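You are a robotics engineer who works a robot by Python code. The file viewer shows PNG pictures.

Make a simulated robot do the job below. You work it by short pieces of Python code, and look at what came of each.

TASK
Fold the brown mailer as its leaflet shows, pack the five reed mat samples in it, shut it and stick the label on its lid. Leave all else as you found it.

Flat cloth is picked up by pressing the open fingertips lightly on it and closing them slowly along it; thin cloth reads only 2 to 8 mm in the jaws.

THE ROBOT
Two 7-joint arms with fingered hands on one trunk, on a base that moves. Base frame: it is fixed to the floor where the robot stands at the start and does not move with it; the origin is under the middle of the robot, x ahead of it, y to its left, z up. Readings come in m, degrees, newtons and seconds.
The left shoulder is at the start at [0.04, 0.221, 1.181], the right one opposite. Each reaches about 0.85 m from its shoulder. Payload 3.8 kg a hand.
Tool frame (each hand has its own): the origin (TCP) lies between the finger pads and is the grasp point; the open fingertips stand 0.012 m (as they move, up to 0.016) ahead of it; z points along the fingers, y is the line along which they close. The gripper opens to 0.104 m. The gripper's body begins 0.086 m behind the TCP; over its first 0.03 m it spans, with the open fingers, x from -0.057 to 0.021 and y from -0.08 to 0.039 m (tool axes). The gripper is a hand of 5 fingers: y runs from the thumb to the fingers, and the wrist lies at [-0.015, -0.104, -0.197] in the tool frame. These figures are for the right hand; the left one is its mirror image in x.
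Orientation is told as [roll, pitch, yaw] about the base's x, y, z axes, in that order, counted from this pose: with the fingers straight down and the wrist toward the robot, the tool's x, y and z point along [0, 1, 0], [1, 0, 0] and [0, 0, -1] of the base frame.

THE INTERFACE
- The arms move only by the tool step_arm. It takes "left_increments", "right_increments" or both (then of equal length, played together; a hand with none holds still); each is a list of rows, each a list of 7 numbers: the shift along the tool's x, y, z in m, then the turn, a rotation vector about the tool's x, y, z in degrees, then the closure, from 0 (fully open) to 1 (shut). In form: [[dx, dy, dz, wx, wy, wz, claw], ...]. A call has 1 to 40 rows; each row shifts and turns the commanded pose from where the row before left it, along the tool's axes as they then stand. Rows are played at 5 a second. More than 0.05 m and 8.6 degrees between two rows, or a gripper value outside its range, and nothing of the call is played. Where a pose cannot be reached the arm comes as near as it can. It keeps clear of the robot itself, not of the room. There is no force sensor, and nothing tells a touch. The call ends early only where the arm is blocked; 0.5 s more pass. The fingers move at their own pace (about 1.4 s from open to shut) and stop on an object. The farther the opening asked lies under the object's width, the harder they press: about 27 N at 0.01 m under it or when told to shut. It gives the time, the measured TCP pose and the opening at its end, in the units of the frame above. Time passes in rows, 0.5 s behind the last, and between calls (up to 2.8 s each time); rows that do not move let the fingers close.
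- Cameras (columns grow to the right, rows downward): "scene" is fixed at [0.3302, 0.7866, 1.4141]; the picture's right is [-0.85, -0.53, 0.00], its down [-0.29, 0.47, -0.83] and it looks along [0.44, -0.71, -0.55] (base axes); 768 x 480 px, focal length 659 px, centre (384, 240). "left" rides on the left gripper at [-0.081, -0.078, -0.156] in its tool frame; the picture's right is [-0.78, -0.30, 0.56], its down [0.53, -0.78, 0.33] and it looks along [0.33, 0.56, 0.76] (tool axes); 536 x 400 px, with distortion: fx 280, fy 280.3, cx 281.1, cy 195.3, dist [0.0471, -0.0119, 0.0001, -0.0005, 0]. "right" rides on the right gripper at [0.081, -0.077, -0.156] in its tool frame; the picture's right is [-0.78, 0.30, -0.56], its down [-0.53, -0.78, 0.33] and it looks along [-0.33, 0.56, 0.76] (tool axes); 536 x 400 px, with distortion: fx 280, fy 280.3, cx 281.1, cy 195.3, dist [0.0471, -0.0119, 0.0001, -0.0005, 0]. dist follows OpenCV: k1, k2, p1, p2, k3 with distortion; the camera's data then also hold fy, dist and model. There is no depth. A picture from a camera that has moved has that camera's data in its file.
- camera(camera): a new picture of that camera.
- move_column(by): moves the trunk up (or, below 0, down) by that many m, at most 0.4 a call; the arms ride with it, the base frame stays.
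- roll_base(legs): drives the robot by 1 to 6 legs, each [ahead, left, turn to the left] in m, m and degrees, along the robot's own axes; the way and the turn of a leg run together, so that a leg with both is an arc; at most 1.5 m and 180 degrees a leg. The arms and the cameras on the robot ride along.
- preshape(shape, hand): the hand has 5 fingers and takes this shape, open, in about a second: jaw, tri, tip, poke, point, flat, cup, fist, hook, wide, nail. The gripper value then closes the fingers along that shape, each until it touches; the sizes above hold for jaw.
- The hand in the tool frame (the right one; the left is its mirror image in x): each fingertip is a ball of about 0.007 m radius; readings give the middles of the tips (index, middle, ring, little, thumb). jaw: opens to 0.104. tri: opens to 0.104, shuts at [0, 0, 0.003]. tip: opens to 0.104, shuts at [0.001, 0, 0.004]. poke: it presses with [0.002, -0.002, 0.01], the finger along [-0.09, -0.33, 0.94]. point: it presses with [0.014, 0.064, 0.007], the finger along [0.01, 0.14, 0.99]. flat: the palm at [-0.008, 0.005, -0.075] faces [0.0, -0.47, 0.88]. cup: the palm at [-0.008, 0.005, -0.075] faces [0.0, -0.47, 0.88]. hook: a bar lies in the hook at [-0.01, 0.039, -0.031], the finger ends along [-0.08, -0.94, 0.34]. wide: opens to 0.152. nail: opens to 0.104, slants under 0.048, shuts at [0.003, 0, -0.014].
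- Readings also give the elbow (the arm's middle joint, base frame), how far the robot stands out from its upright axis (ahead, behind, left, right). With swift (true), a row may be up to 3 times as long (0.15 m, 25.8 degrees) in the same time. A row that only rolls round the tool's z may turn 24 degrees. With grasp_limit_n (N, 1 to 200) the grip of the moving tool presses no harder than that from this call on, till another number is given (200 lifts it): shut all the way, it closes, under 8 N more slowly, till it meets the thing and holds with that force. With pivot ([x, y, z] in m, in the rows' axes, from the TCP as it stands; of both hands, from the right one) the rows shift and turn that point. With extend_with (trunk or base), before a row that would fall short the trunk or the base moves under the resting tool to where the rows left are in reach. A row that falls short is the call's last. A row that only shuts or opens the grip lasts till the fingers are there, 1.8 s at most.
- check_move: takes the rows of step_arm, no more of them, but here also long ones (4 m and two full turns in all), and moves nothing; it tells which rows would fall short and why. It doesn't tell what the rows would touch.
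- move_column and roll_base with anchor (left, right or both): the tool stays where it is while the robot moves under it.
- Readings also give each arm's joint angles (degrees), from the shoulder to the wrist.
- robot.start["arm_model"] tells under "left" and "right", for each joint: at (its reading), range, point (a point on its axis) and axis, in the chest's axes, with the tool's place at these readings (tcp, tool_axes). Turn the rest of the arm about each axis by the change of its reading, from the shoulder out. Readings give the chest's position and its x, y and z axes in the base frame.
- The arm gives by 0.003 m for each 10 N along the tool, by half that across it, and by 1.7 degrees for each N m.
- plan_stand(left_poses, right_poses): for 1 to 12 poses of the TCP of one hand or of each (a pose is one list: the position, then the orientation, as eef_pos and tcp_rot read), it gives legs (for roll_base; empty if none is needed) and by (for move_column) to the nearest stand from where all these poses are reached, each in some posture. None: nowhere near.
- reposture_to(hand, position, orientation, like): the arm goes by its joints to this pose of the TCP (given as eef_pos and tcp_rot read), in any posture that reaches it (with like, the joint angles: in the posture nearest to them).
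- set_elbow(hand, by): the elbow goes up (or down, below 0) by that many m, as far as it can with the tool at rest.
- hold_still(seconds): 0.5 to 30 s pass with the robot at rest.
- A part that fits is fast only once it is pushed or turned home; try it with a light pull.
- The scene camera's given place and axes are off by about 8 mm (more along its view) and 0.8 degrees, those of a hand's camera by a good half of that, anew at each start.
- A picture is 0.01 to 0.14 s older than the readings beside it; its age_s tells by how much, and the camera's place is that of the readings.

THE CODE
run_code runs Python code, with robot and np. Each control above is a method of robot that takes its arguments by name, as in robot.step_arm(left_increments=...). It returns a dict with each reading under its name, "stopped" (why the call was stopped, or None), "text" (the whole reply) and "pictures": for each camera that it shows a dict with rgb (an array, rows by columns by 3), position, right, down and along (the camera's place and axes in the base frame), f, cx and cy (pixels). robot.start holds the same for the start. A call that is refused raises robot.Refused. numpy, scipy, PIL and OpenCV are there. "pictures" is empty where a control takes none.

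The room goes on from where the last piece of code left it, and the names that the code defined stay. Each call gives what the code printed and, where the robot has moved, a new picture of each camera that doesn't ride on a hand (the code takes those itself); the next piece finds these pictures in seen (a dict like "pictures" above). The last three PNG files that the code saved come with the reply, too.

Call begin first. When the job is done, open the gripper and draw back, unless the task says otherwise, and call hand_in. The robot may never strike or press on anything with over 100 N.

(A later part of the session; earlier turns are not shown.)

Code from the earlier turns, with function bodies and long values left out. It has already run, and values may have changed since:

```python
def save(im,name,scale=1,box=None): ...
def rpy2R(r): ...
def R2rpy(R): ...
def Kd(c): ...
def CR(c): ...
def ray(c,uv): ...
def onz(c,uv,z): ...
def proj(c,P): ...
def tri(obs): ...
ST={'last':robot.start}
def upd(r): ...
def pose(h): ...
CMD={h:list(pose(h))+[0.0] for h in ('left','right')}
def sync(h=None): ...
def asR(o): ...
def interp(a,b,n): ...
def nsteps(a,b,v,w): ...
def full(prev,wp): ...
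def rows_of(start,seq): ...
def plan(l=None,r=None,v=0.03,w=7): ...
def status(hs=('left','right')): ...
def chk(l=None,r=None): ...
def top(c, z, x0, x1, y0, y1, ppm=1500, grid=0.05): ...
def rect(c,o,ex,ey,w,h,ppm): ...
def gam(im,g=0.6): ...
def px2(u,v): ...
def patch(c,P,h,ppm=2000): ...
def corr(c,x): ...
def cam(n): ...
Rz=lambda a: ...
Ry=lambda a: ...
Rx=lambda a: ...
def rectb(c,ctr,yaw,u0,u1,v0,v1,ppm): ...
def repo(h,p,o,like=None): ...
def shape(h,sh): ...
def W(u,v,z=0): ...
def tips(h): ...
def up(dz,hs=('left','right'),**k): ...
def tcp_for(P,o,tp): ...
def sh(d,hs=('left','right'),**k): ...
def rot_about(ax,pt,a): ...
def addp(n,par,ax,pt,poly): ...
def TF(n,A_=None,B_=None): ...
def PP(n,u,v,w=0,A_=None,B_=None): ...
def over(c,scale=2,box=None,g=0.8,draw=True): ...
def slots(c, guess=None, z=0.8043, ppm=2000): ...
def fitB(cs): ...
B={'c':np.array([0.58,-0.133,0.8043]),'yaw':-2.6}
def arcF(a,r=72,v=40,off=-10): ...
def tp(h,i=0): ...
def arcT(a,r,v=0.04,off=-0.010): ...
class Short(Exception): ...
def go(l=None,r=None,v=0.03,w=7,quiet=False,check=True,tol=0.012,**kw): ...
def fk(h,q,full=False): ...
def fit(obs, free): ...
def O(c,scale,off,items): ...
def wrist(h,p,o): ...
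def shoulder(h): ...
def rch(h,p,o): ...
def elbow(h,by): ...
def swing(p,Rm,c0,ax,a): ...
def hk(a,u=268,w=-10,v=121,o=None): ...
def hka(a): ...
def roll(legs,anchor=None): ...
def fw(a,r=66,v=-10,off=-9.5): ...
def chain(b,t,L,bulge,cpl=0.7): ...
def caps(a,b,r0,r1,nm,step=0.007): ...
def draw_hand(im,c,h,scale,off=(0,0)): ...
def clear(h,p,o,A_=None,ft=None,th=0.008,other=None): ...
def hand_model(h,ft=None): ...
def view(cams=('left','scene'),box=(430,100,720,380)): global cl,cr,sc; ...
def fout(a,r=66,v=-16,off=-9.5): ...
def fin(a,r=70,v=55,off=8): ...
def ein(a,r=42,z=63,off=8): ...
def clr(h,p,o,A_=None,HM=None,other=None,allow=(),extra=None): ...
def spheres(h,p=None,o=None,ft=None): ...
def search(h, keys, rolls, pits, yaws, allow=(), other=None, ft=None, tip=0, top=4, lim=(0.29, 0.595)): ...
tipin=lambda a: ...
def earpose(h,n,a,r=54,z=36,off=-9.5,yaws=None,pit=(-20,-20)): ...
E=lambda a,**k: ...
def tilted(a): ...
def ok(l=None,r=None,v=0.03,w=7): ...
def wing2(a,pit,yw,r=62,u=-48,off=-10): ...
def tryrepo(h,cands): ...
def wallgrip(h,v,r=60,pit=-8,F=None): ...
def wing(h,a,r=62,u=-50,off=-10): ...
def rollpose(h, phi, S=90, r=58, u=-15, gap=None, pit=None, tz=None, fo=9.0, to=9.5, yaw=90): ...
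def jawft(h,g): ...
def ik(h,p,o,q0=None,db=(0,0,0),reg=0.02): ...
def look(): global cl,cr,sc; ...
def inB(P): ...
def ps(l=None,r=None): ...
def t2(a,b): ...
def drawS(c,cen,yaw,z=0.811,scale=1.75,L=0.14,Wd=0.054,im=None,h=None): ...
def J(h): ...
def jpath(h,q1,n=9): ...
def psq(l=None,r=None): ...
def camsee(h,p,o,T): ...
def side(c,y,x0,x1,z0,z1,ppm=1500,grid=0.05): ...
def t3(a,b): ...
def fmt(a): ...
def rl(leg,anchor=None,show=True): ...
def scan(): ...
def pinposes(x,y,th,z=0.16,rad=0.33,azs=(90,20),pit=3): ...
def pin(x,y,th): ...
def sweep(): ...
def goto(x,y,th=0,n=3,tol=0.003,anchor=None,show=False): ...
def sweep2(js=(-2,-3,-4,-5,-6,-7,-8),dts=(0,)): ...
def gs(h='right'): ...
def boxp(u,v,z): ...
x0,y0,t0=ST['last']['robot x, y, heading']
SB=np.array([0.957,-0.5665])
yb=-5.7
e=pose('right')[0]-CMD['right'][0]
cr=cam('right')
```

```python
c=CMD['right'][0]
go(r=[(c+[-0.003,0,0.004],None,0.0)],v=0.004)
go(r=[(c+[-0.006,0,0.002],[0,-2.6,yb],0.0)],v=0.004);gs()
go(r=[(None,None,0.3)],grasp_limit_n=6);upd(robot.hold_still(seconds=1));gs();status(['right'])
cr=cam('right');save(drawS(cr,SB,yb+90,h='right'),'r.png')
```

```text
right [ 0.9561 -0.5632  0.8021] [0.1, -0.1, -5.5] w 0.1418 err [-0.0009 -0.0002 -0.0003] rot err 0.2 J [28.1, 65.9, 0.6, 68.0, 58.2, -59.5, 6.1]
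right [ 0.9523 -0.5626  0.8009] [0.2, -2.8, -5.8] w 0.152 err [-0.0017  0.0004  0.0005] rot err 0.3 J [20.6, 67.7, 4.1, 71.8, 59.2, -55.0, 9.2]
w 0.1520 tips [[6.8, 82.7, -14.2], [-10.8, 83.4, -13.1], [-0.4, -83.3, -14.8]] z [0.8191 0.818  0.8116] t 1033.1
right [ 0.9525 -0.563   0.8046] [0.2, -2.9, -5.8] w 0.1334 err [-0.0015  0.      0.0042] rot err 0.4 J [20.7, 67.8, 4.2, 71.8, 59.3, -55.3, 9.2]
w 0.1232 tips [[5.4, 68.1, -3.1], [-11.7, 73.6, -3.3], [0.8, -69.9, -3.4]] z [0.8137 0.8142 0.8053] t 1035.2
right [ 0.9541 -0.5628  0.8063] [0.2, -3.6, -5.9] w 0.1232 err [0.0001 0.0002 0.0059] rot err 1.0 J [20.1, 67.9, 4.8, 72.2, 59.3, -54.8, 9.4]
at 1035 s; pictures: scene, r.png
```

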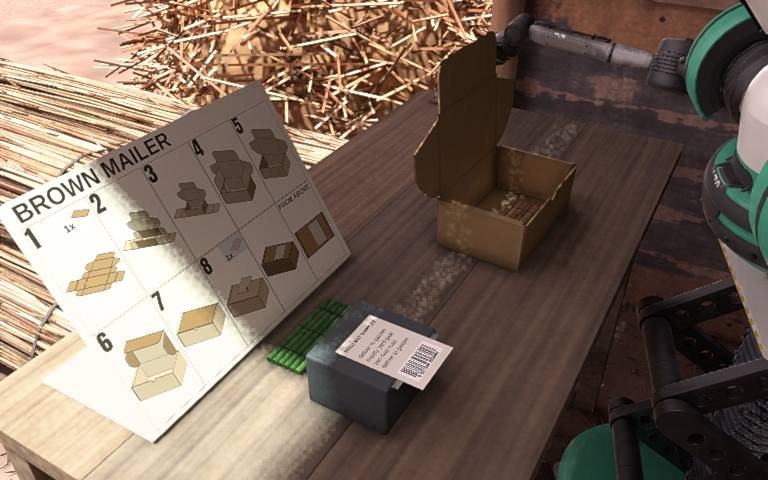

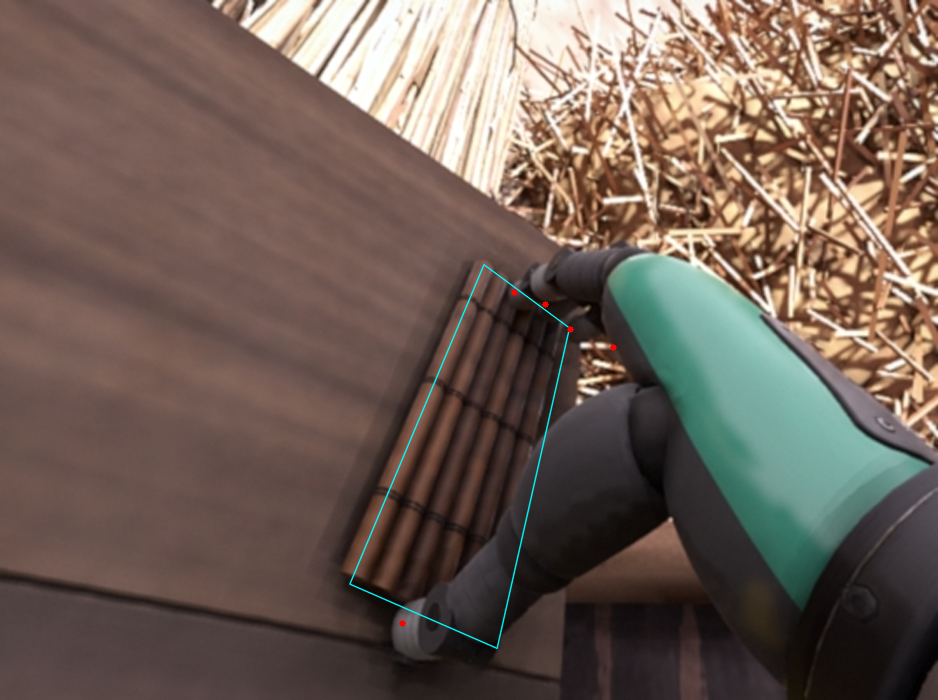

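```python
c=CMD['right'][0]
go(r=[(c+[0,0,0.006],None,0.0)],v=0.004);upd(robot.hold_still(seconds=0.7))
cr=cam('right');save(top(cr,0.8085,0.86,1.08,-0.64,-0.48,4000,0.01),'t.png')
go(r=[([0.959,-0.5635,0.803],[0,-0.3,yb],0.0)],v=0.004);gs()
for g in (0.04,0.08,0.12,0.16):
    go(r=[(None,None,g)],grasp_limit_n=6,quiet=True);gs()
status(['right'])
cr=cam('right');save(drawS(cr,SB,yb+90,h='right'),'r.png')
```

```text
right [ 0.9526 -0.5631  0.8052] [0.1, -2.8, -5.9] w 0.138 err [-0.0014 -0.0001 -0.0012] rot err 0.3 J [20.4, 68.1, 4.5, 72.1, 59.5, -55.5, 9.2]
right [ 0.9582 -0.5637  0.8028] [0.3, -0.3, -5.7] w 0.152 err [-0.0008 -0.0002 -0.0002] rot err 0.3 J [28.7, 66.6, -0.9, 67.5, 59.1, -58.6, 6.6]
w 0.1520 tips [[6.5, 82.0, -14.8], [-11.2, 83.8, -13.9], [-0.3, -84.8, -14.9]] z [0.8181 0.8171 0.8173] t 1037.7
w 0.1464 tips [[6.1, 79.1, -11.7], [-10.9, 80.1, -10.2], [-0.6, -79.3, -11.2]] z [0.8152 0.8136 0.8135] t 1039.0
w 0.1408 tips [[6.7, 76.9, -9.0], [-9.9, 77.0, -7.8], [0.4, -78.0, -9.7]] z [0.8125 0.8112 0.8121] t 1040.5
w 0.1381 tips [[5.8, 75.1, -9.5], [-11.2, 75.7, -7.1], [0.2, -75.8, -7.4]] z [0.8138 0.8113 0.8103] t 1041.4
w 0.1362 tips [[5.8, 75.4, -7.3], [-11.2, 75.7, -7.1], [-0.5, -75.4, -8.4]] z [0.8121 0.8119 0.8116] t 1041.9
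right [ 0.9566 -0.5638  0.804 ] [0.2, -0.6, -5.7] w 0.1362 err [-0.0024 -0.0003  0.001 ] rot err 0.4 J [28.4, 66.7, -0.7, 67.8, 59.1, -58.4, 6.8]
at 1042 s; pictures: scene, t.png, r.png
```

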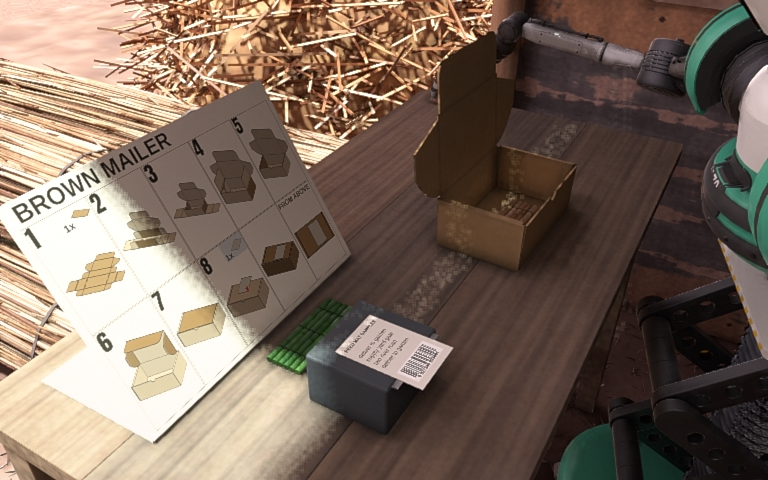

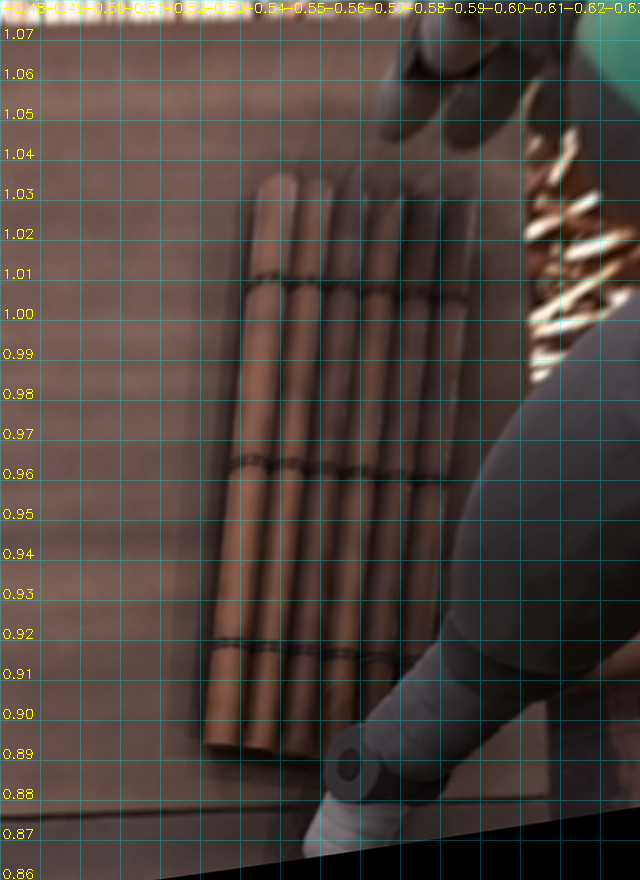

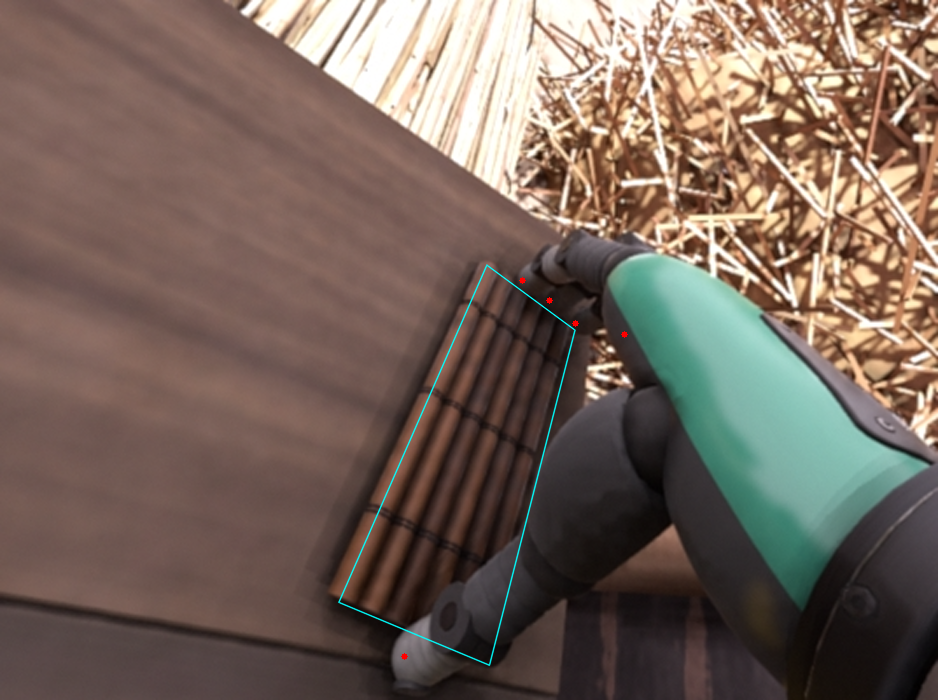

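```python
go(r=[(None,None,0.04)],quiet=True)
go(r=[(CMD['right'][0]-[0,0,0.0035],None,None)],quiet=True)
for g in (0.09,0.16): go(r=[(None,None,g)],grasp_limit_n=6,quiet=True);gs()
upd(robot.hold_still(seconds=0.7));gs()
c=CMD['right'][0]
go(r=[(c+[-0.03,0.03,0.001],None,None)],v=0.006);gs()
cr=cam('right');save(drawS(cr,SB+[-0.028,0.03],yb+90,h='right'),'r.png')
```

```text
w 0.1443 tips [[6.6, 77.2, -9.7], [-11.8, 78.2, -9.6], [-0.3, -78.6, -10.4]] z [0.8086 0.8084 0.8087] t 1044.2
w 0.1427 tips [[6.6, 77.2, -9.7], [-10.4, 77.5, -9.6], [1.3, -77.0, -8.7]] z [0.8091 0.8089 0.8075] t 1045.1
w 0.1415 tips [[6.6, 77.2, -9.7], [-10.4, 77.5, -9.6], [1.3, -77.0, -8.7]] z [0.8089 0.8087 0.8073] t 1045.8
right [ 0.9278 -0.5329  0.8004] [0.3, -0.2, -5.8] w 0.1406 err [-0.0012  0.0006 -0.0001] rot err 0.3 J [10.4, 69.1, 10.2, 81.5, 58.2, -58.3, 16.9]
w 0.1406 tips [[5.6, 75.7, -10.3], [-11.9, 77.7, -8.4], [1.4, -76.7, -8.6]] z [0.811  0.809  0.8087] t 1047.9
at 1048 s; pictures: scene, r.png
```

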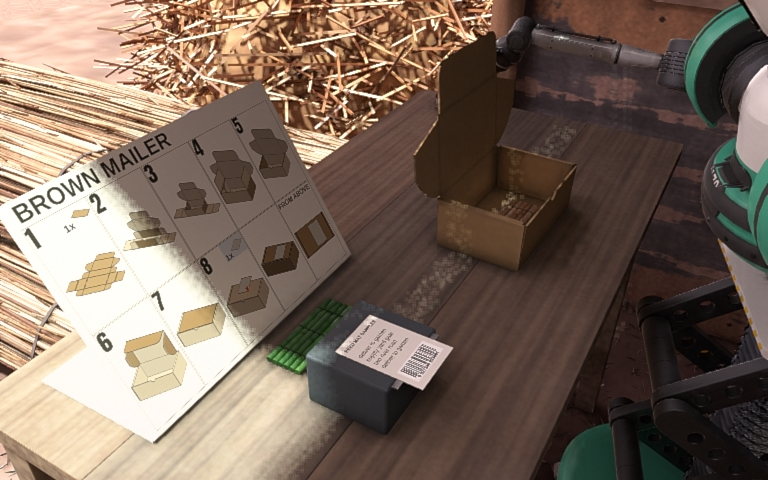

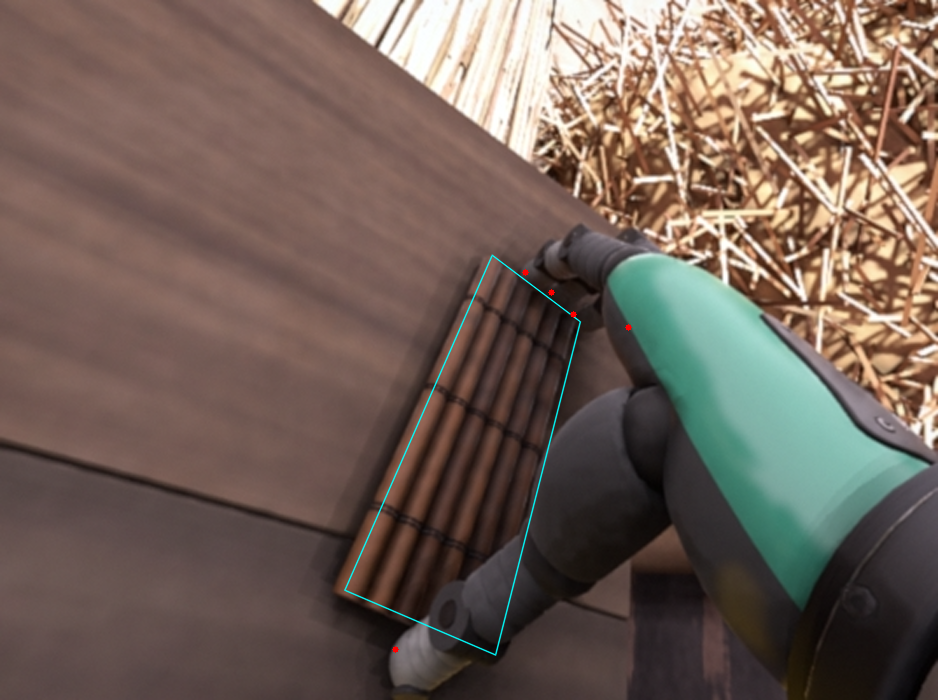

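```python
z=CMD['right'][0][2]+0.0005
go(r=[([0.87,-0.49,z],[0,-0.3,15],None),([0.82,-0.48,z],[0,-0.3,48],None),([0.80,-0.48,z],[0,-0.3,80],None)],v=0.008,w=4);gs()
go(r=[(None,None,0.0)])
go(r=[([0.80,-0.48,0.86],None,None)],v=0.012)
go(r=[([0.80,-0.48,0.87],[0,0,-8],None)],v=0.02)
shape('right','tri');go(r=[(None,None,0.28)],quiet=True)
x0,y0,t0=ST['last']['robot x, y, heading'];rl([0,0,-t0],anchor='right');x0,y0,t0=ST['last']['robot x, y, heading'];rl([0.14-x0,-0.135-y0,-t0],anchor='right')
cr=cam('right');save(top(cr,0.8085,0.72,0.88,-0.58,-0.38,4000,0.01),'t.png');status(['right'])
```

```text
right [ 0.7976 -0.481   0.8024] [-0.2, -0.6, 79.8] w 0.1356 err [-0.0024 -0.001   0.0014] rot err 0.4 J [-4.3, 67.2, 27.7, 81.6, 103.5, -87.0, -77.2]
w 0.1356 tips [[5.7, 74.3, -7.8], [-10.9, 75.6, -7.0], [-1.3, -73.8, -6.5]] z [0.811  0.8102 0.8081] t 1053.9
right [ 0.7982 -0.4785  0.7996] [-0.2, -0.6, 80.0] w 0.1521 err [-0.0018  0.0015 -0.0014] rot err 0.4 J [-4.2, 67.1, 27.5, 81.7, 103.5, -87.0, -77.2]
right [ 0.7988 -0.4797  0.8591] [-0.2, -0.6, 79.9] w 0.1521 err [-0.0012  0.0003 -0.0009] rot err 0.4 J [-3.4, 69.7, 33.4, 83.6, 104.7, -92.7, -72.2]
right [ 0.7994 -0.4793  0.8697] [0.0, -0.5, -8.3] w 0.1521 err [-0.0006  0.0007 -0.0003] rot err 0.6 J [-17.2, 52.9, 48.1, 120.6, 49.0, -82.0, 27.1]
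[  0.    0.  -20.5] dt 2.2 None [0.2313, -0.129, 8.9] ['cut short: leg 1']
[-0.091 -0.006 -8.9  ] dt 1.0 None [0.2259, -0.1273, 8.3] ['cut short: leg 1']
right [ 0.798  -0.4791  0.868 ] [0.1, -0.1, -8.2] w 0.0753 err [0. 0. 0.] rot err 0.0 J [3.3, 83.6, 9.5, 113.4, 59.5, -64.4, 44.0]
at 1066 s; pictures: scene, t.png
```

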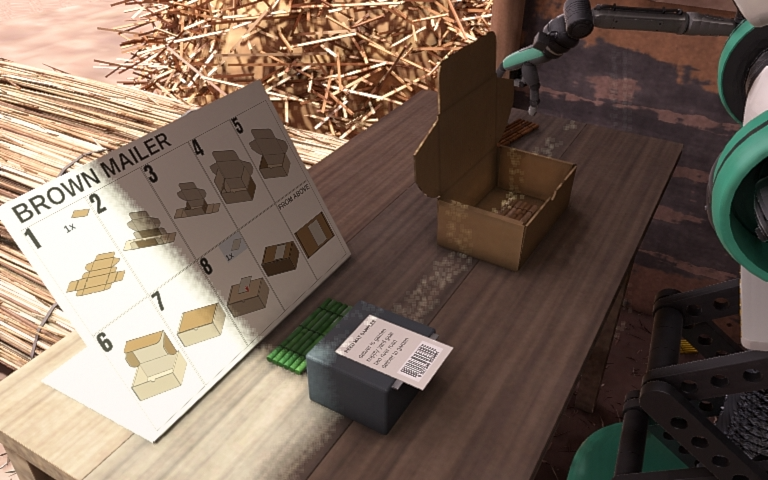

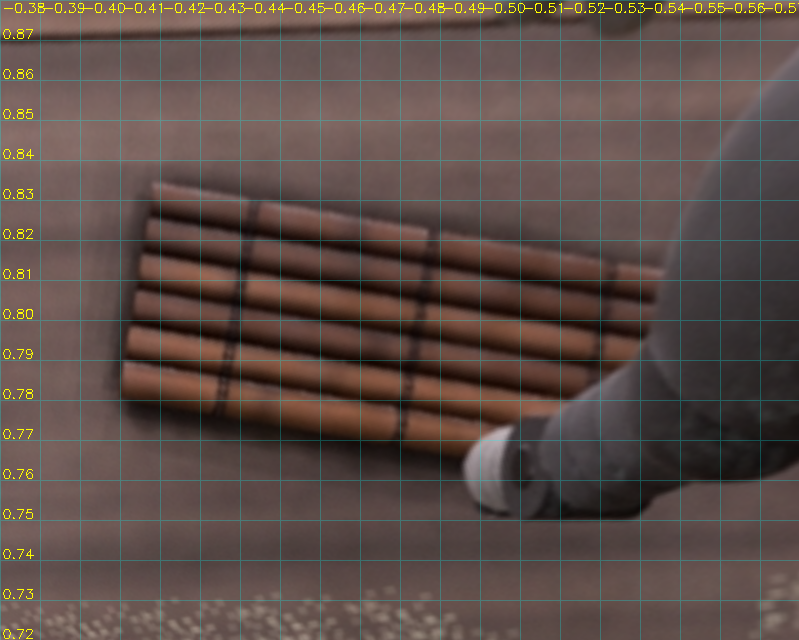

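```python
print(ST['last']['text'][-300:])
elbow('right',-0.08)
x0,y0,t0=ST['last']['robot x, y, heading'];d=Rz(-t0)@[0.14-x0,-0.135-y0,0];rl([d[0],d[1],0],anchor='right')
x0,y0,t0=ST['last']['robot x, y, heading'];rl([0,0,-t0],anchor='right');status(['right'])
cr=cam('right');save(top(cr,0.8085,0.72,0.88,-0.58,-0.38,4000,0.01),'t.png')
```

```text
, -0.6232, 1.0525]
trunk travel left (down, up): [-0.169, 0.287]
robot x, y, heading: [0.2259, -0.1273, 8.3]
stands out: [0.585, 0.347, 0.62, 0.578]
chest position: [0.2579, -0.1248, 1.0932]
chest axes: [[0.9661, 0.1428, -0.2149], [-0.1462, 0.9893, 0.0001], [0.2126, 0.0313, 0.9766]]
cut short: leg 1
None [0.3994, -0.6024, 0.9821]
right [ 0.7965 -0.4796  0.8696] [0.2, -0.2, -8.2] w 0.0753 err [-0.0015 -0.0005  0.0016] rot err 0.1 J [13.1, 68.0, 8.4, 113.4, 51.5, -75.9, 35.5]
[-0.086  0.005  0.   ] dt 2.3 None [0.1347, -0.1365, 8.6] []
[ 0.   0.  -8.6] dt 1.8 None [0.1414, -0.1408, -0.3] []
right [ 0.7968 -0.4776  0.8677] [0.2, 0.1, -8.0] w 0.0753 err [0. 0. 0.] rot err 0.0 J [59.1, 42.1, -26.2, 84.8, 38.7, -79.8, 23.0]
at 1071 s; pictures: scene, t.png
```

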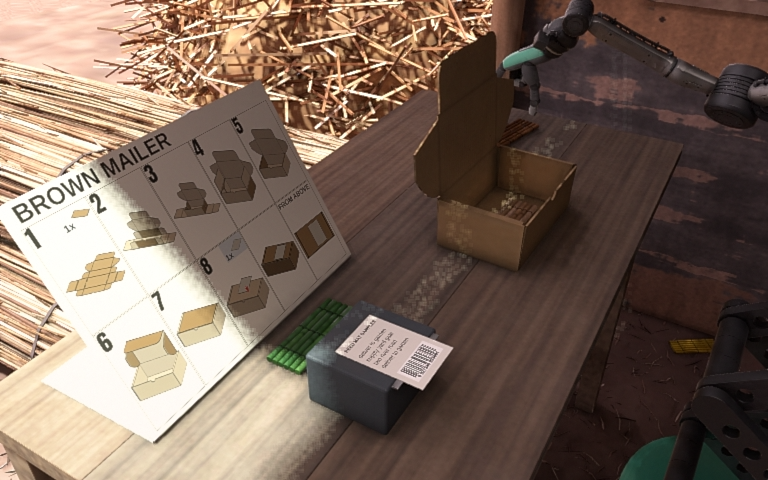

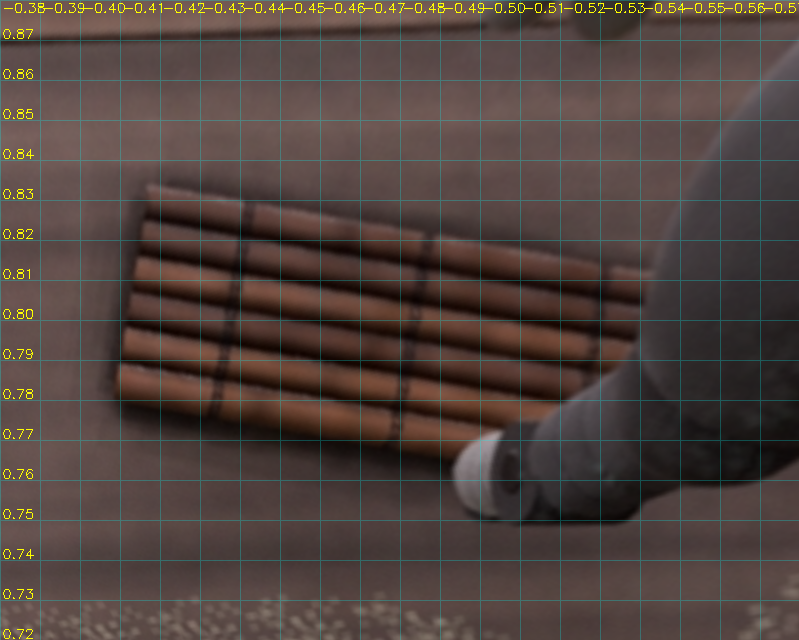

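```python
def pick(h,c,yaw,g=0.33,pit=0.0,ro=0.0,force=8):
    k='r' if h=='right' else 'l';o=[ro,pit,yaw]
    G=lambda w,**kw: go(**{k:w},**kw)
    G([([c[0],c[1],0.824],o,g)],v=0.012,quiet=True)
    G([([c[0],c[1],0.818],o,g)],v=0.004,quiet=True)
    e=pose(h)[0]-CMD[h][0];ez=e[2]
    for z in np.arange(0.8135,0.8075,-0.001):
        G([([c[0]-e[0],c[1]-e[1],z-ez],None,None)],quiet=True);d=pose(h)[0][2]-z;print('  z %.4f over %.4f'%(z,d),tips(h)[[0,1,4],2].round(4))
        if d>0.0016: break
    G([(None,None,1.0)],grasp_limit_n=force,quiet=True);upd(robot.hold_still(seconds=1.0));gs(h);z0=pose(h)[0][2]
    G([(CMD[h][0]+[0,0,0.012],None,None)],v=0.004,quiet=True);upd(robot.hold_still(seconds=3.0));gs(h)
    return z0
z0=pick('right',[0.7955,-0.4828],-10);print(z0)
cr=cam('right');save(gam(cr['rgb'],0.7),'r.png',3.5,(120,120,380,350))
```

```text
z 0.8135 over 0.0000 [0.8091 0.8092 0.8111]
  z 0.8125 over 0.0008 [0.8089 0.809  0.8109]
  z 0.8115 over 0.0006 [0.8077 0.8078 0.8097]
  z 0.8105 over 0.0021 [0.8083 0.8084 0.8102]
w 0.0484 tips [[9.1, 29.5, 3.3], [-9.0, 31.2, 4.0], [0.5, -33.6, 3.4]] z [0.8083 0.8075 0.808 ] t 1077.5
w 0.0481 tips [[9.5, 29.8, 4.1], [-9.0, 31.2, 4.0], [-1.6, -33.9, 2.8]] z [0.8184 0.8185 0.8197] t 1081.5
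0.8115
at 1081 s; pictures: scene, r.png
```

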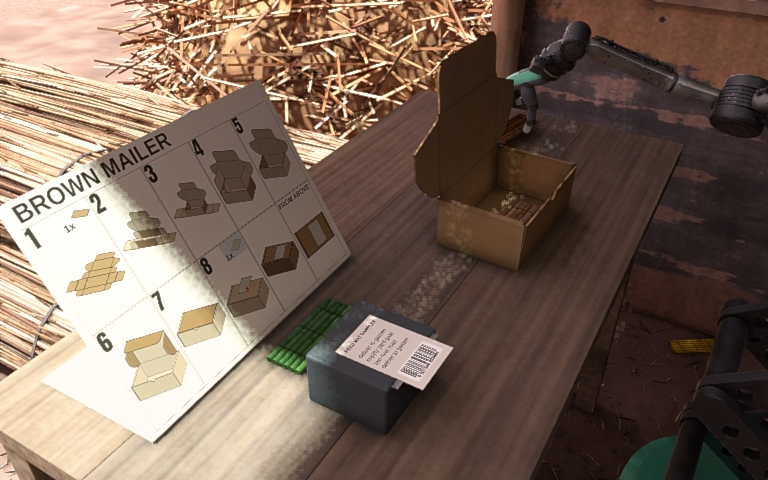

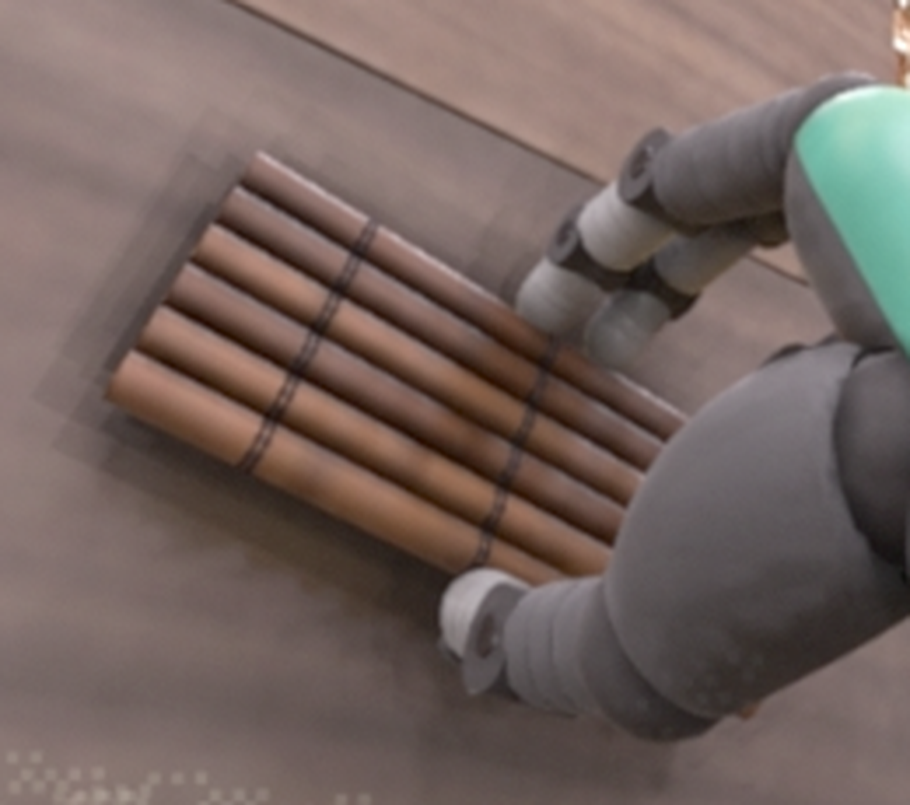

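```python
ob=[0,0,B['yaw']]
go(r=[([0.66,-0.43,0.826],ob,None)],v=0.015);gs()
assert ST['last']['right_grip_width']>0.047
go(r=[([0.652,-0.36,0.918],None,None),(boxp(-6,0,0.918),None,None),(boxp(2,0,0.86),None,None)],v=0.018);gs()
go(r=[(boxp(3,0,0.8245),None,None)],v=0.008);gs()
go(r=[(None,None,0.40)])
go(r=[(boxp(1,0,0.86),None,None),(boxp(-6,0,0.92),None,None)],v=0.015)
cr=cam('right');save(over(cr,1.75),'r.png')
```

```text
right [ 0.6614 -0.4308  0.8273] [0.0, 0.0, -0.2] w 0.0482 err [ 0.0014 -0.0008  0.0013] rot err 0.2 J [28.7, 59.5, -15.9, 120.2, 44.3, -75.7, 35.0]
w 0.0482 tips [[8.6, 30.4, 4.1], [-9.0, 31.2, 4.0], [-0.1, -34.3, 3.0]] z [0.8232 0.8233 0.8243] t 1083.8
right [ 0.6618 -0.1394  0.8597] [0.0, 0.1, 0.1] w 0.0486 err [ 0.0023 -0.0021 -0.0003] rot err 0.1 J [61.8, 17.7, -54.0, 110.2, 21.2, -102.4, 57.8]
w 0.0486 tips [[8.3, 30.1, 3.8], [-9.0, 31.2, 4.0], [-0.1, -34.3, 3.0]] z [0.8558 0.8556 0.8568] t 1089.0
right [ 0.6612 -0.1378  0.8257] [0.0, 0.1, 0.1] w 0.0486 err [ 0.0007 -0.0005  0.0012] rot err 0.1 J [58.5, 18.8, -56.0, 109.2, 18.4, -98.1, 58.6]
w 0.0486 tips [[8.3, 30.1, 3.8], [-9.0, 31.2, 4.0], [1.0, -34.0, 2.5]] z [0.8218 0.8216 0.8233] t 1090.3
right [ 0.6613 -0.1378  0.8261] [0.0, 0.0, 0.1] w 0.0626 err [ 0.0008 -0.0005  0.0016] rot err 0.1 J [58.5, 18.8, -56.0, 109.3, 18.5, -98.1, 58.6]
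right [ 0.6524 -0.1375  0.9206] [0.1, 0.0, 0.1] w 0.0618 err [ 0.0009 -0.0002  0.0006] rot err 0.1 J [67.3, 14.9, -50.1, 112.1, 25.0, -110.5, 56.8]
at 1094 s; pictures: scene, r.png
```

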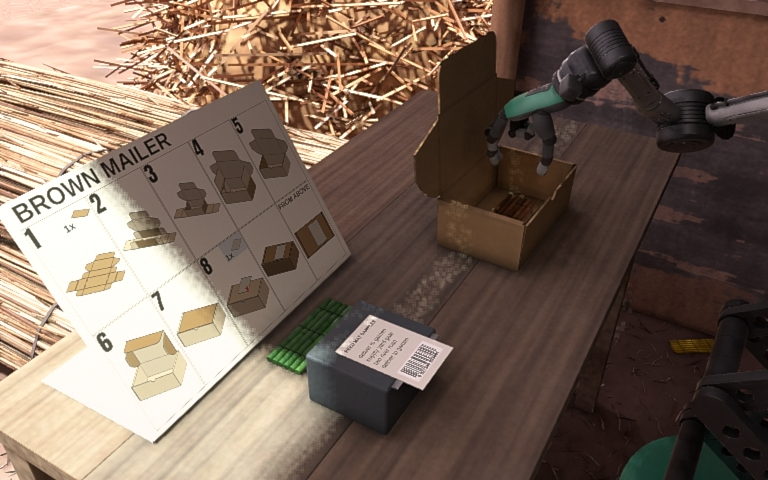

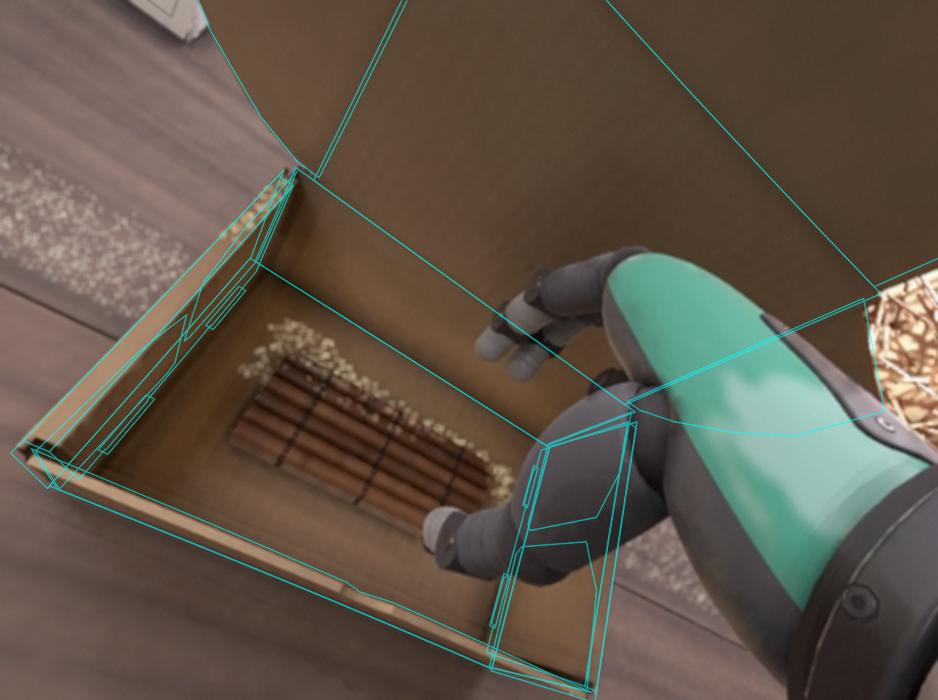

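```python
go(r=[([0.64,-0.36,0.93],None,None),([0.60,-0.47,0.92],[0,0,10],None)],v=0.03)
r_=upd(robot.move_column(by=0.2,anchor='right'));sync();status();print(r_['chest position'],r_['right_elbow'],r_['left_elbow'])
shape('right','jaw')
pth=[([0.46,-0.54,0.90],[0,10,30],0.3),([0.34,-0.58,0.86],[0,22,60],0.3)]
for i,(p,o,g) in enumerate(pth): print(wrist('right',p,o).round(2),rch('right',p,o),ok(r=pth[:i+1]))
go(r=pth,v=0.03);print(ST['last']['right_elbow'])
```

```text
right [ 0.6013 -0.4721  0.9206] [0.2, -0.1, 9.9] w 0.0618 err [ 0.0013 -0.0021  0.0006] rot err 0.2 J [12.4, 61.6, 18.4, 127.8, 64.8, -85.3, 16.7]
left [0.3039 0.3577 0.726 ] [-0.2, 10.1, -50.3] w 0.0412 err [0. 0. 0.] rot err 0.0 J [-34.4, 31.0, 29.8, 82.3, 74.5, -66.5, -94.2]
right [ 0.6006 -0.4717  0.9198] [0.2, 0.0, 9.8] w 0.0618 err [0. 0. 0.] rot err 0.0 J [-0.3, 47.8, -4.9, 107.1, 43.7, -59.6, 6.9]
[0.116, -0.1382, 1.2983] [0.18, -0.5695, 1.0988] [0.0369, 0.2463, 1.0876]
[ 0.41 -0.59  1.11] 0.387 True
[ 0.34 -0.61  1.08] 0.378 True
right [ 0.3414 -0.5816  0.861 ] [-0.1, 22.0, 60.2] w 0.0716 err [ 0.0014 -0.0016  0.001 ] rot err 0.3 J [-50.9, 47.8, 32.3, 116.1, 69.0, -71.3, -63.7]
[0.0222, -0.5853, 1.1626]
at 1104 s; pictures: scene
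```

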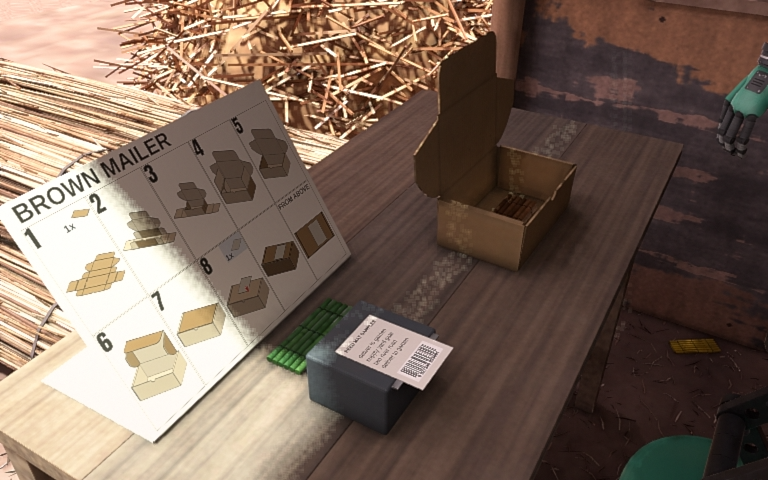

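```python
bx,by,bt=ST['last']['robot x, y, heading']
def rel(x,y,z):
    bx,by,bt=ST['last']['robot x, y, heading'];return np.array([bx,by,0])+Rz(bt)@[x,y,z]
R_=[(rel(0.19,-0.42,0.70),[0,24,75],0.3),(rel(0.18,-0.39,0.55),[0,26,90],0.3)]
L_=[(rel(0.17,0.43,0.62),[0,20,-50],None),(rel(0.17,0.37,0.55),[0,26,-50],None)]
for h,W_ in (('right',R_),('left',L_)):
    for p,o,g in W_: print(h,wrist(h,p,o).round(2),rch(h,p,o))
go(l=L_,r=R_,v=0.03);print(ST['last']['right_elbow'],ST['last']['left_elbow'],ST['last']['stands out'])
```

```text
right [ 0.34 -0.58  0.92] 0.472
right [ 0.33 -0.54  0.77] 0.582
left [0.31 0.32 0.84] 0.536
left [0.32 0.24 0.77] 0.572
left [0.3132 0.2266 0.5527] [0.0, 26.0, -50.0] w 0.0412 err [-0.     -0.0017  0.0027] rot err 0.0 J [-13.4, 17.0, 3.5, 58.0, 39.2, -42.9, -76.9]
right [ 0.3197 -0.5328  0.5514] [-0.3, 26.4, 90.3] w 0.0716 err [ 0.0004 -0.0011  0.0014] rot err 0.6 J [-7.4, 30.0, -19.1, 52.4, 56.0, -42.6, -109.4]
[0.1442, -0.4938, 1.0421] [0.1145, 0.1708, 1.021] [0.29, 0.37, 0.436, 0.454]
at 1107 s; pictures: scene
```

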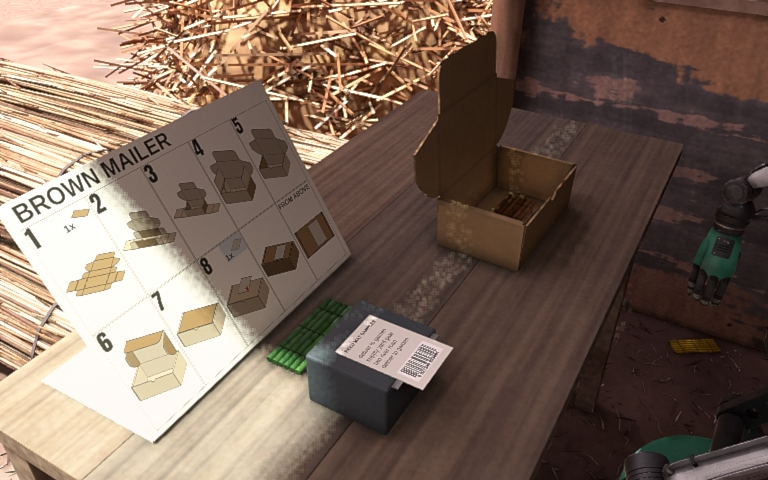

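```python
print(goto(0.15,0.105,n=1))
for by in (-0.13,-0.12,-0.125):
    by=max(by,ST['last']['trunk travel left (down, up)'][0])
    r_=upd(robot.move_column(by=by));sync();status();print(r_['stopped'],r_['chest position'],r_['trunk travel left (down, up)'],r_['right_elbow'],r_['left_elbow'])
```

```text
[0.1456, 0.1087, -0.0]
left [0.3191 0.4777 0.423 ] [0.1, 26.1, -49.9] w 0.0412 err [0. 0. 0.] rot err 0.0 J [-13.2, 27.5, -11.0, 64.2, 47.4, -36.5, -65.8]
right [ 0.3286 -0.2853  0.4216] [-0.1, 26.3, 90.5] w 0.0716 err [0. 0. 0.] rot err 0.0 J [-7.1, 34.8, -23.0, 59.3, 58.8, -39.7, -105.0]
None [0.1513, 0.1089, 1.167] [-0.239, 0.217] [0.159, -0.2666, 0.9166] [0.1283, 0.4605, 0.9077]
left [0.3204 0.4772 0.3028] [0.2, 25.6, -49.9] w 0.0412 err [0. 0. 0.] rot err 0.0 J [-11.2, 38.9, -21.7, 73.9, 50.4, -28.2, -53.0]
right [ 0.3286 -0.2861  0.3018] [-0.1, 26.3, 90.5] w 0.0716 err [0. 0. 0.] rot err 0.0 J [-6.2, 42.7, -27.4, 70.3, 60.7, -34.0, -97.2]
None [0.2006, 0.1111, 1.0379] [-0.119, 0.337] [0.1766, -0.299, 0.8059] [0.1525, 0.5081, 0.809]
left [0.3208 0.4756 0.1838] [0.0, 25.8, -49.8] w 0.0412 err [0. 0. 0.] rot err 0.0 J [-8.7, 51.0, -27.0, 87.1, 40.5, -20.3, -31.3]
right [ 0.3306 -0.2868  0.1837] [-0.2, 26.2, 90.4] w 0.0716 err [0. 0. 0.] rot err 0.0 J [-1.9, 56.6, -35.5, 84.4, 58.0, -23.2, -80.7]
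None [0.2646, 0.1094, 0.8896] [0.0, 0.456] [0.2242, -0.3446, 0.7101] [0.194, 0.5512, 0.7033]
at 1116 s; pictures: scene
```

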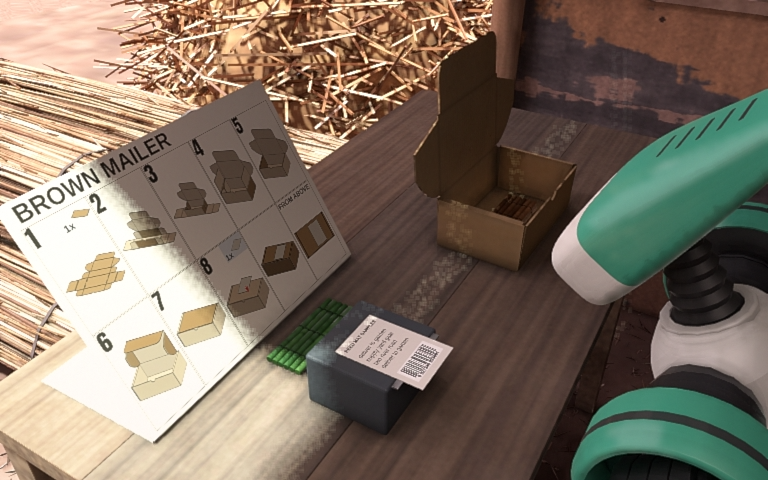

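```python
go(l=[(rel(0.17,0.38,0.09),[0,26,-50],None)],r=[(rel(0.18,-0.39,0.09),[0,26,90],0.0)],v=0.02);print(ST['last']['right_elbow'],ST['last']['left_elbow'],shoulder('right'))
print(np.array(ST['last']['right_fingertips']))
def fp(h,P,o,tip=1,ft=None):
    t=np.array((ST['last'][h+'_fingertips'] if ft is None else ft)[tip]);return np.array(P)-asR(o)@t
def why(h,p,o,g=None):
    t=robot.check_move(**{h+'_increments':rows_of(CMD[h],[[np.array(p),asR(o),CMD[h][2] if g is None else g]])})['text'].split('\n')[0]
    return 'ok' if 'every row is in reach' in t else t[t.find('(row'):][:110]
for x,y in ((0.15,-0.34),(0.15,-0.36),(0.15,-0.38),(0.15,-0.40),(0.08,-0.36),(0.08,-0.38),(0.24,-0.34),(0.31,-0.22),(0.31,-0.15)):
    for pit in (32,39,46):
        o=[0,pit,90];p=fp('right',rel(x,y,0.007),o);print((x,y),pit,rch('right',p,o),why('right',p,o))
```

```text
left [0.3143 0.4897 0.089 ] [0.0, 26.0, -49.9] w 0.0412 err [-0.0011  0.0014 -0.001 ] rot err 0.1 J [16.8, 40.7, -54.3, 51.5, 96.7, -7.4, -82.0]
right [ 0.3229 -0.2799  0.0876] [-0.1, 26.2, 89.8] w 0.0984 err [-0.0025  0.0018 -0.0024] rot err 0.3 J [14.3, 36.8, -41.7, 49.8, 82.2, -20.5, -116.7]
[0.2514, -0.2704, 0.6286] [0.26, 0.5042, 0.6367] [ 0.3    -0.1115  0.8696]
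[[ 0.0057  0.0541  0.0039]
 [-0.0115  0.0589  0.0041]
 [-0.0283  0.0601  0.0005]
 [-0.0429  0.0569 -0.0195]
 [ 0.0002 -0.059   0.0023]]
(0.15, -0.34) 32 0.624 (row 1: the arm is stretched; short by 0.005 m and 1.0 degrees; no clear posture reaches the last pose from he
(0.15, -0.34) 39 0.615 ok
(0.15, -0.34) 46 0.612 ok
(0.15, -0.36) 32 0.629 (row 1: the arm is stretched; short by 0.011 m and 1.0 degrees; no clear posture reaches the last pose from he
(0.15, -0.36) 39 0.619 ok
(0.15, -0.36) 46 0.615 ok
(0.15, -0.38) 32 0.635 (row 1: the arm is stretched; short by 0.019 m and 2.0 degrees; no clear posture reaches the last pose from he
(0.15, -0.38) 39 0.624 (row 1: the arm is stretched; short by 0.006 m and 1.0 degrees; no clear posture reaches the last pose from he
(0.15, -0.38) 46 0.619 ok
(0.15, -0.4) 32 0.641 (row 1: the arm is stretched; short by 0.03 m and 2.0 degrees; no clear posture reaches the last pose from her
(0.15, -0.4) 39 0.63 (row 1: the arm is stretched; short by 0.014 m and 2.0 degrees; no clear posture reaches the last pose from he
(0.15, -0.4) 46 0.623 ok
(0.08, -0.36) 32 0.633 (row 1: joint 7 at its end (1 is at the shoulder); short by 0.027 m and 1.0 degrees; no clear posture reaches 
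(0.08, -0.36) 39 0.623 (row 1: joint 7 at its end (1 is at the shoulder); short by 0.007 m and 1.0 degrees; no clear posture reaches 
(0.08, -0.36) 46 0.619 ok
(0.08, -0.38) 32 0.639 (row 1: joint 7 at its end (1 is at the shoulder); short by 0.033 m and 1.0 degrees; no clear posture reaches 
(0.08, -0.38) 39 0.628 (row 1: joint 7 at its end (1 is at the shoulder); short by 0.016 m and 2.0 degrees; no clear posture reaches 
(0.08, -0.38) 46 0.623 ok
(0.24, -0.34) 32 0.63 (row 1: the arm is stretched; short by 0.013 m and 1.0 degrees; no clear posture reaches the last pose from he
(0.24, -0.34) 39 0.622 ok
(0.24, -0.34) 46 0.618 ok
(0.31, -0.22) 32 0.627 (row 1: the arm is stretched; short by 0.013 m and 0.0 degrees; no clear posture reaches the last pose from he
(0.31, -0.22) 39 0.624 (row 1: the arm is stretched; short by 0.006 m and 0.0 degrees; no clear posture reaches the last pose from he
(0.31, -0.22) 46 0.627 (row 1: the arm is stretched; short by 0.009 m and 1.0 degrees; no clear posture reaches the last pose from he
(0.31, -0.15) 32 0.627 (row 1: the arm is stretched; short by 0.013 m and 0.0 degrees; no clear posture reaches the last pose from he
(0.31, -0.15) 39 0.628 (row 1: the arm is stretched; short by 0.015 m and 1.0 degrees; no clear posture reaches the last pose from he
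(0.31, -0.15) 46 0.634 (row 1: the arm is stretched; short by 0.025 m and 2.0 degrees; no clear posture reaches the last pose from he
at 1118 s; pictures: scene
```

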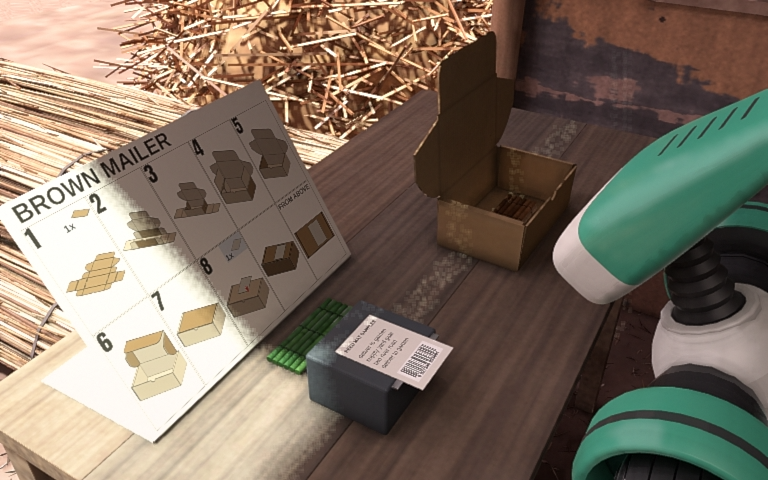

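```python
WR=np.array([-0.015,-0.1044,-0.1973])
def rep(n):
    f=np.array(ST['last']['right_fingertips']);print(n,(f*1000).round(0).astype(int).tolist(),'dist',(np.linalg.norm(f-WR,axis=1)*1000).round(0))
go(r=[(rel(0.18,-0.39,0.11),None,None)],quiet=True)
for nme in ('flat','cup','wide','nail','tip'):
    shape('right',nme)
    for g in (0.0,0.3,0.6,1.0):
        go(r=[(None,None,g)],quiet=True,grasp_limit_n=20);upd(robot.hold_still(seconds=0.5));rep('%s %.1f'%(nme,g))
shape('right','jaw');rep('jaw')
```

```text
flat 0.0 [[12, 96, -24], [-11, 106, -20], [-32, 97, -25], [-54, 76, -37], [40, 56, -47]] dist [266. 275. 266. 244. 226.]
flat 0.3 [[12, 96, -24], [-11, 106, -20], [-32, 97, -25], [-54, 76, -36], [40, 56, -47]] dist [266. 275. 266. 245. 226.]
flat 0.6 [[12, 96, -24], [-11, 106, -20], [-32, 97, -25], [-54, 76, -36], [40, 56, -47]] dist [266. 275. 266. 245. 226.]
flat 1.0 [[12, 96, -24], [-11, 106, -20], [-32, 97, -25], [-54, 76, -36], [40, 56, -47]] dist [266. 275. 266. 245. 226.]
cup 0.0 [[19, 97, -25], [-10, 110, -23], [-38, 102, -27], [-64, 76, -39], [55, 41, -35]] dist [267. 276. 268. 245. 229.]
cup 0.3 [[18, 93, -21], [-10, 101, -13], [-37, 89, -16], [-64, 70, -31], [53, 41, -36]] dist [267. 276. 266. 246. 228.]
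cup 0.6 [[18, 81, -11], [-10, 90, -6], [-35, 82, -10], [-61, 62, -24], [54, 40, -35]] dist [265. 273. 265. 244. 228.]
cup 1.0 [[8, 14, -5], [-10, 15, 2], [-28, 11, -4], [-46, 9, -19], [54, 40, -35]] dist [227. 232. 225. 213. 228.]
wide 0.0 [[6, 81, -15], [-11, 83, -14], [-28, 84, -17], [-46, 77, -38], [2, -84, -16]] dist [261. 262. 261. 244. 183.]
wide 0.3 [[6, 58, 2], [-11, 60, 3], [-27, 62, 0], [-44, 56, -19], [0, -60, 2]] dist [258. 259. 258. 241. 204.]
wide 0.6 [[6, 36, 4], [-11, 37, 4], [-27, 39, -1], [-43, 40, -11], [0, -38, 3]] dist [246. 246. 244. 237. 212.]
wide 1.0 [[1, 5, 4], [-10, 2, 4], [-28, 3, 0], [-43, 6, -13], [-1, -3, 1]] dist [230. 228. 225. 216. 223.]
nail 0.0 [[0, 59, 2], [-9, -4, -46], [-25, -7, -54], [-36, -10, -60], [0, -58, 2]] dist [258. 181. 173. 168. 205.]
nail 0.3 [[0, 44, 4], [-9, -4, -46], [-25, -7, -54], [-36, -8, -60], [0, -44, 3]] dist [250. 181. 173. 169. 210.]
nail 0.6 [[1, 27, -14], [-9, -4, -46], [-25, -7, -54], [-36, -7, -62], [1, -29, -16]] dist [226. 181. 173. 168. 197.]
nail 1.0 [[5, 3, -14], [-9, -4, -51], [-25, -8, -59], [-36, -8, -65], [2, -7, -15]] dist [214. 178. 169. 165. 207.]
tip 0.0 [[-1, 60, 2], [-9, -3, -47], [-24, -6, -56], [-36, -9, -62], [0, -60, 0]] dist [259. 181. 172. 167. 203.]
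tip 0.3 [[0, 43, 4], [-9, -4, -47], [-26, -7, -56], [-36, -9, -62], [0, -44, 3]] dist [250. 181. 172. 167. 210.]
tip 0.6 [[0, 28, 3], [-9, -4, -47], [-26, -7, -56], [-36, -9, -62], [0, -28, 3]] dist [241. 181. 172. 167. 215.]
tip 1.0 [[2, 3, 4], [-10, -3, -55], [-25, -6, -62], [-36, -7, -68], [-2, -5, 2]] dist [229. 175. 167. 163. 223.]
jaw [[4, 55, 4], [-11, 49, 5], [-28, 50, 2], [-44, 47, -14], [0, -58, 1]] dist [258. 254. 252. 239. 204.]
at 1170 s; pictures: scene
```

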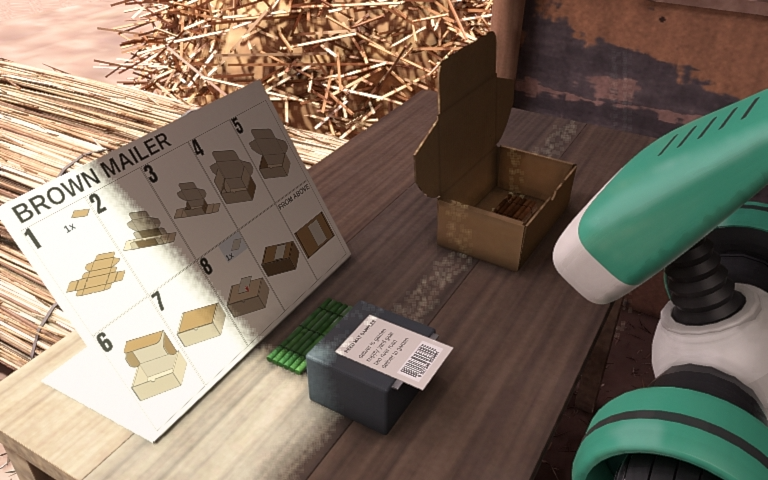

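```python
go(r=[(rel(0.12,-0.385,0.10),[0,26,85],0.0)],l=[(rel(0.14,0.38,0.09),None,None)],v=0.02);print(ST['last']['right_elbow'],ST['last']['left_elbow'])
def creep(pts):
    for x,y in pts:
        x0,y0,t0=ST['last']['robot x, y, heading'];d=Rz(-t0)@[x-x0,y-y0,0]
        r_=rl([d[0],d[1],-t0])
        if r_['stopped'] or 'cut short' in r_['text']: return False
    return True
creep([(0.17,0.0),(0.195,-0.12),(0.205,-0.18),(0.212,-0.22)])
sc=cam('scene');save(gam(sc['rgb'],0.8),'s.png',3,(480,40,768,400))
```

```text
left [0.2851 0.4893 0.0896] [0.0, 26.1, -50.1] w 0.0412 err [-0.0005  0.0009 -0.0004] rot err 0.1 J [11.0, 39.3, -47.6, 52.2, 100.3, -7.3, -90.8]
right [ 0.2636 -0.2752  0.0976] [-0.1, 26.3, 85.2] w 0.1025 err [-0.002   0.0014 -0.0024] rot err 0.4 J [5.4, 39.3, -40.9, 55.9, 84.8, -14.3, -114.0]
[0.2172, -0.2796, 0.6449] [0.2355, 0.4995, 0.6383]
[ 0.024 -0.108  0.   ] dt 1.2 None [0.169, 0.0037, 0.3] []
[ 0.025 -0.124 -0.3  ] dt 1.3 None [0.1962, -0.1214, -0.2] []
[ 0.009 -0.059  0.2  ] dt 1.1 None [0.2062, -0.1814, 0.2] []
[ 0.006 -0.039 -0.2  ] dt 1.3 None [0.2123, -0.2196, 0.1] []
at 1176 s; pictures: scene, s.png
```

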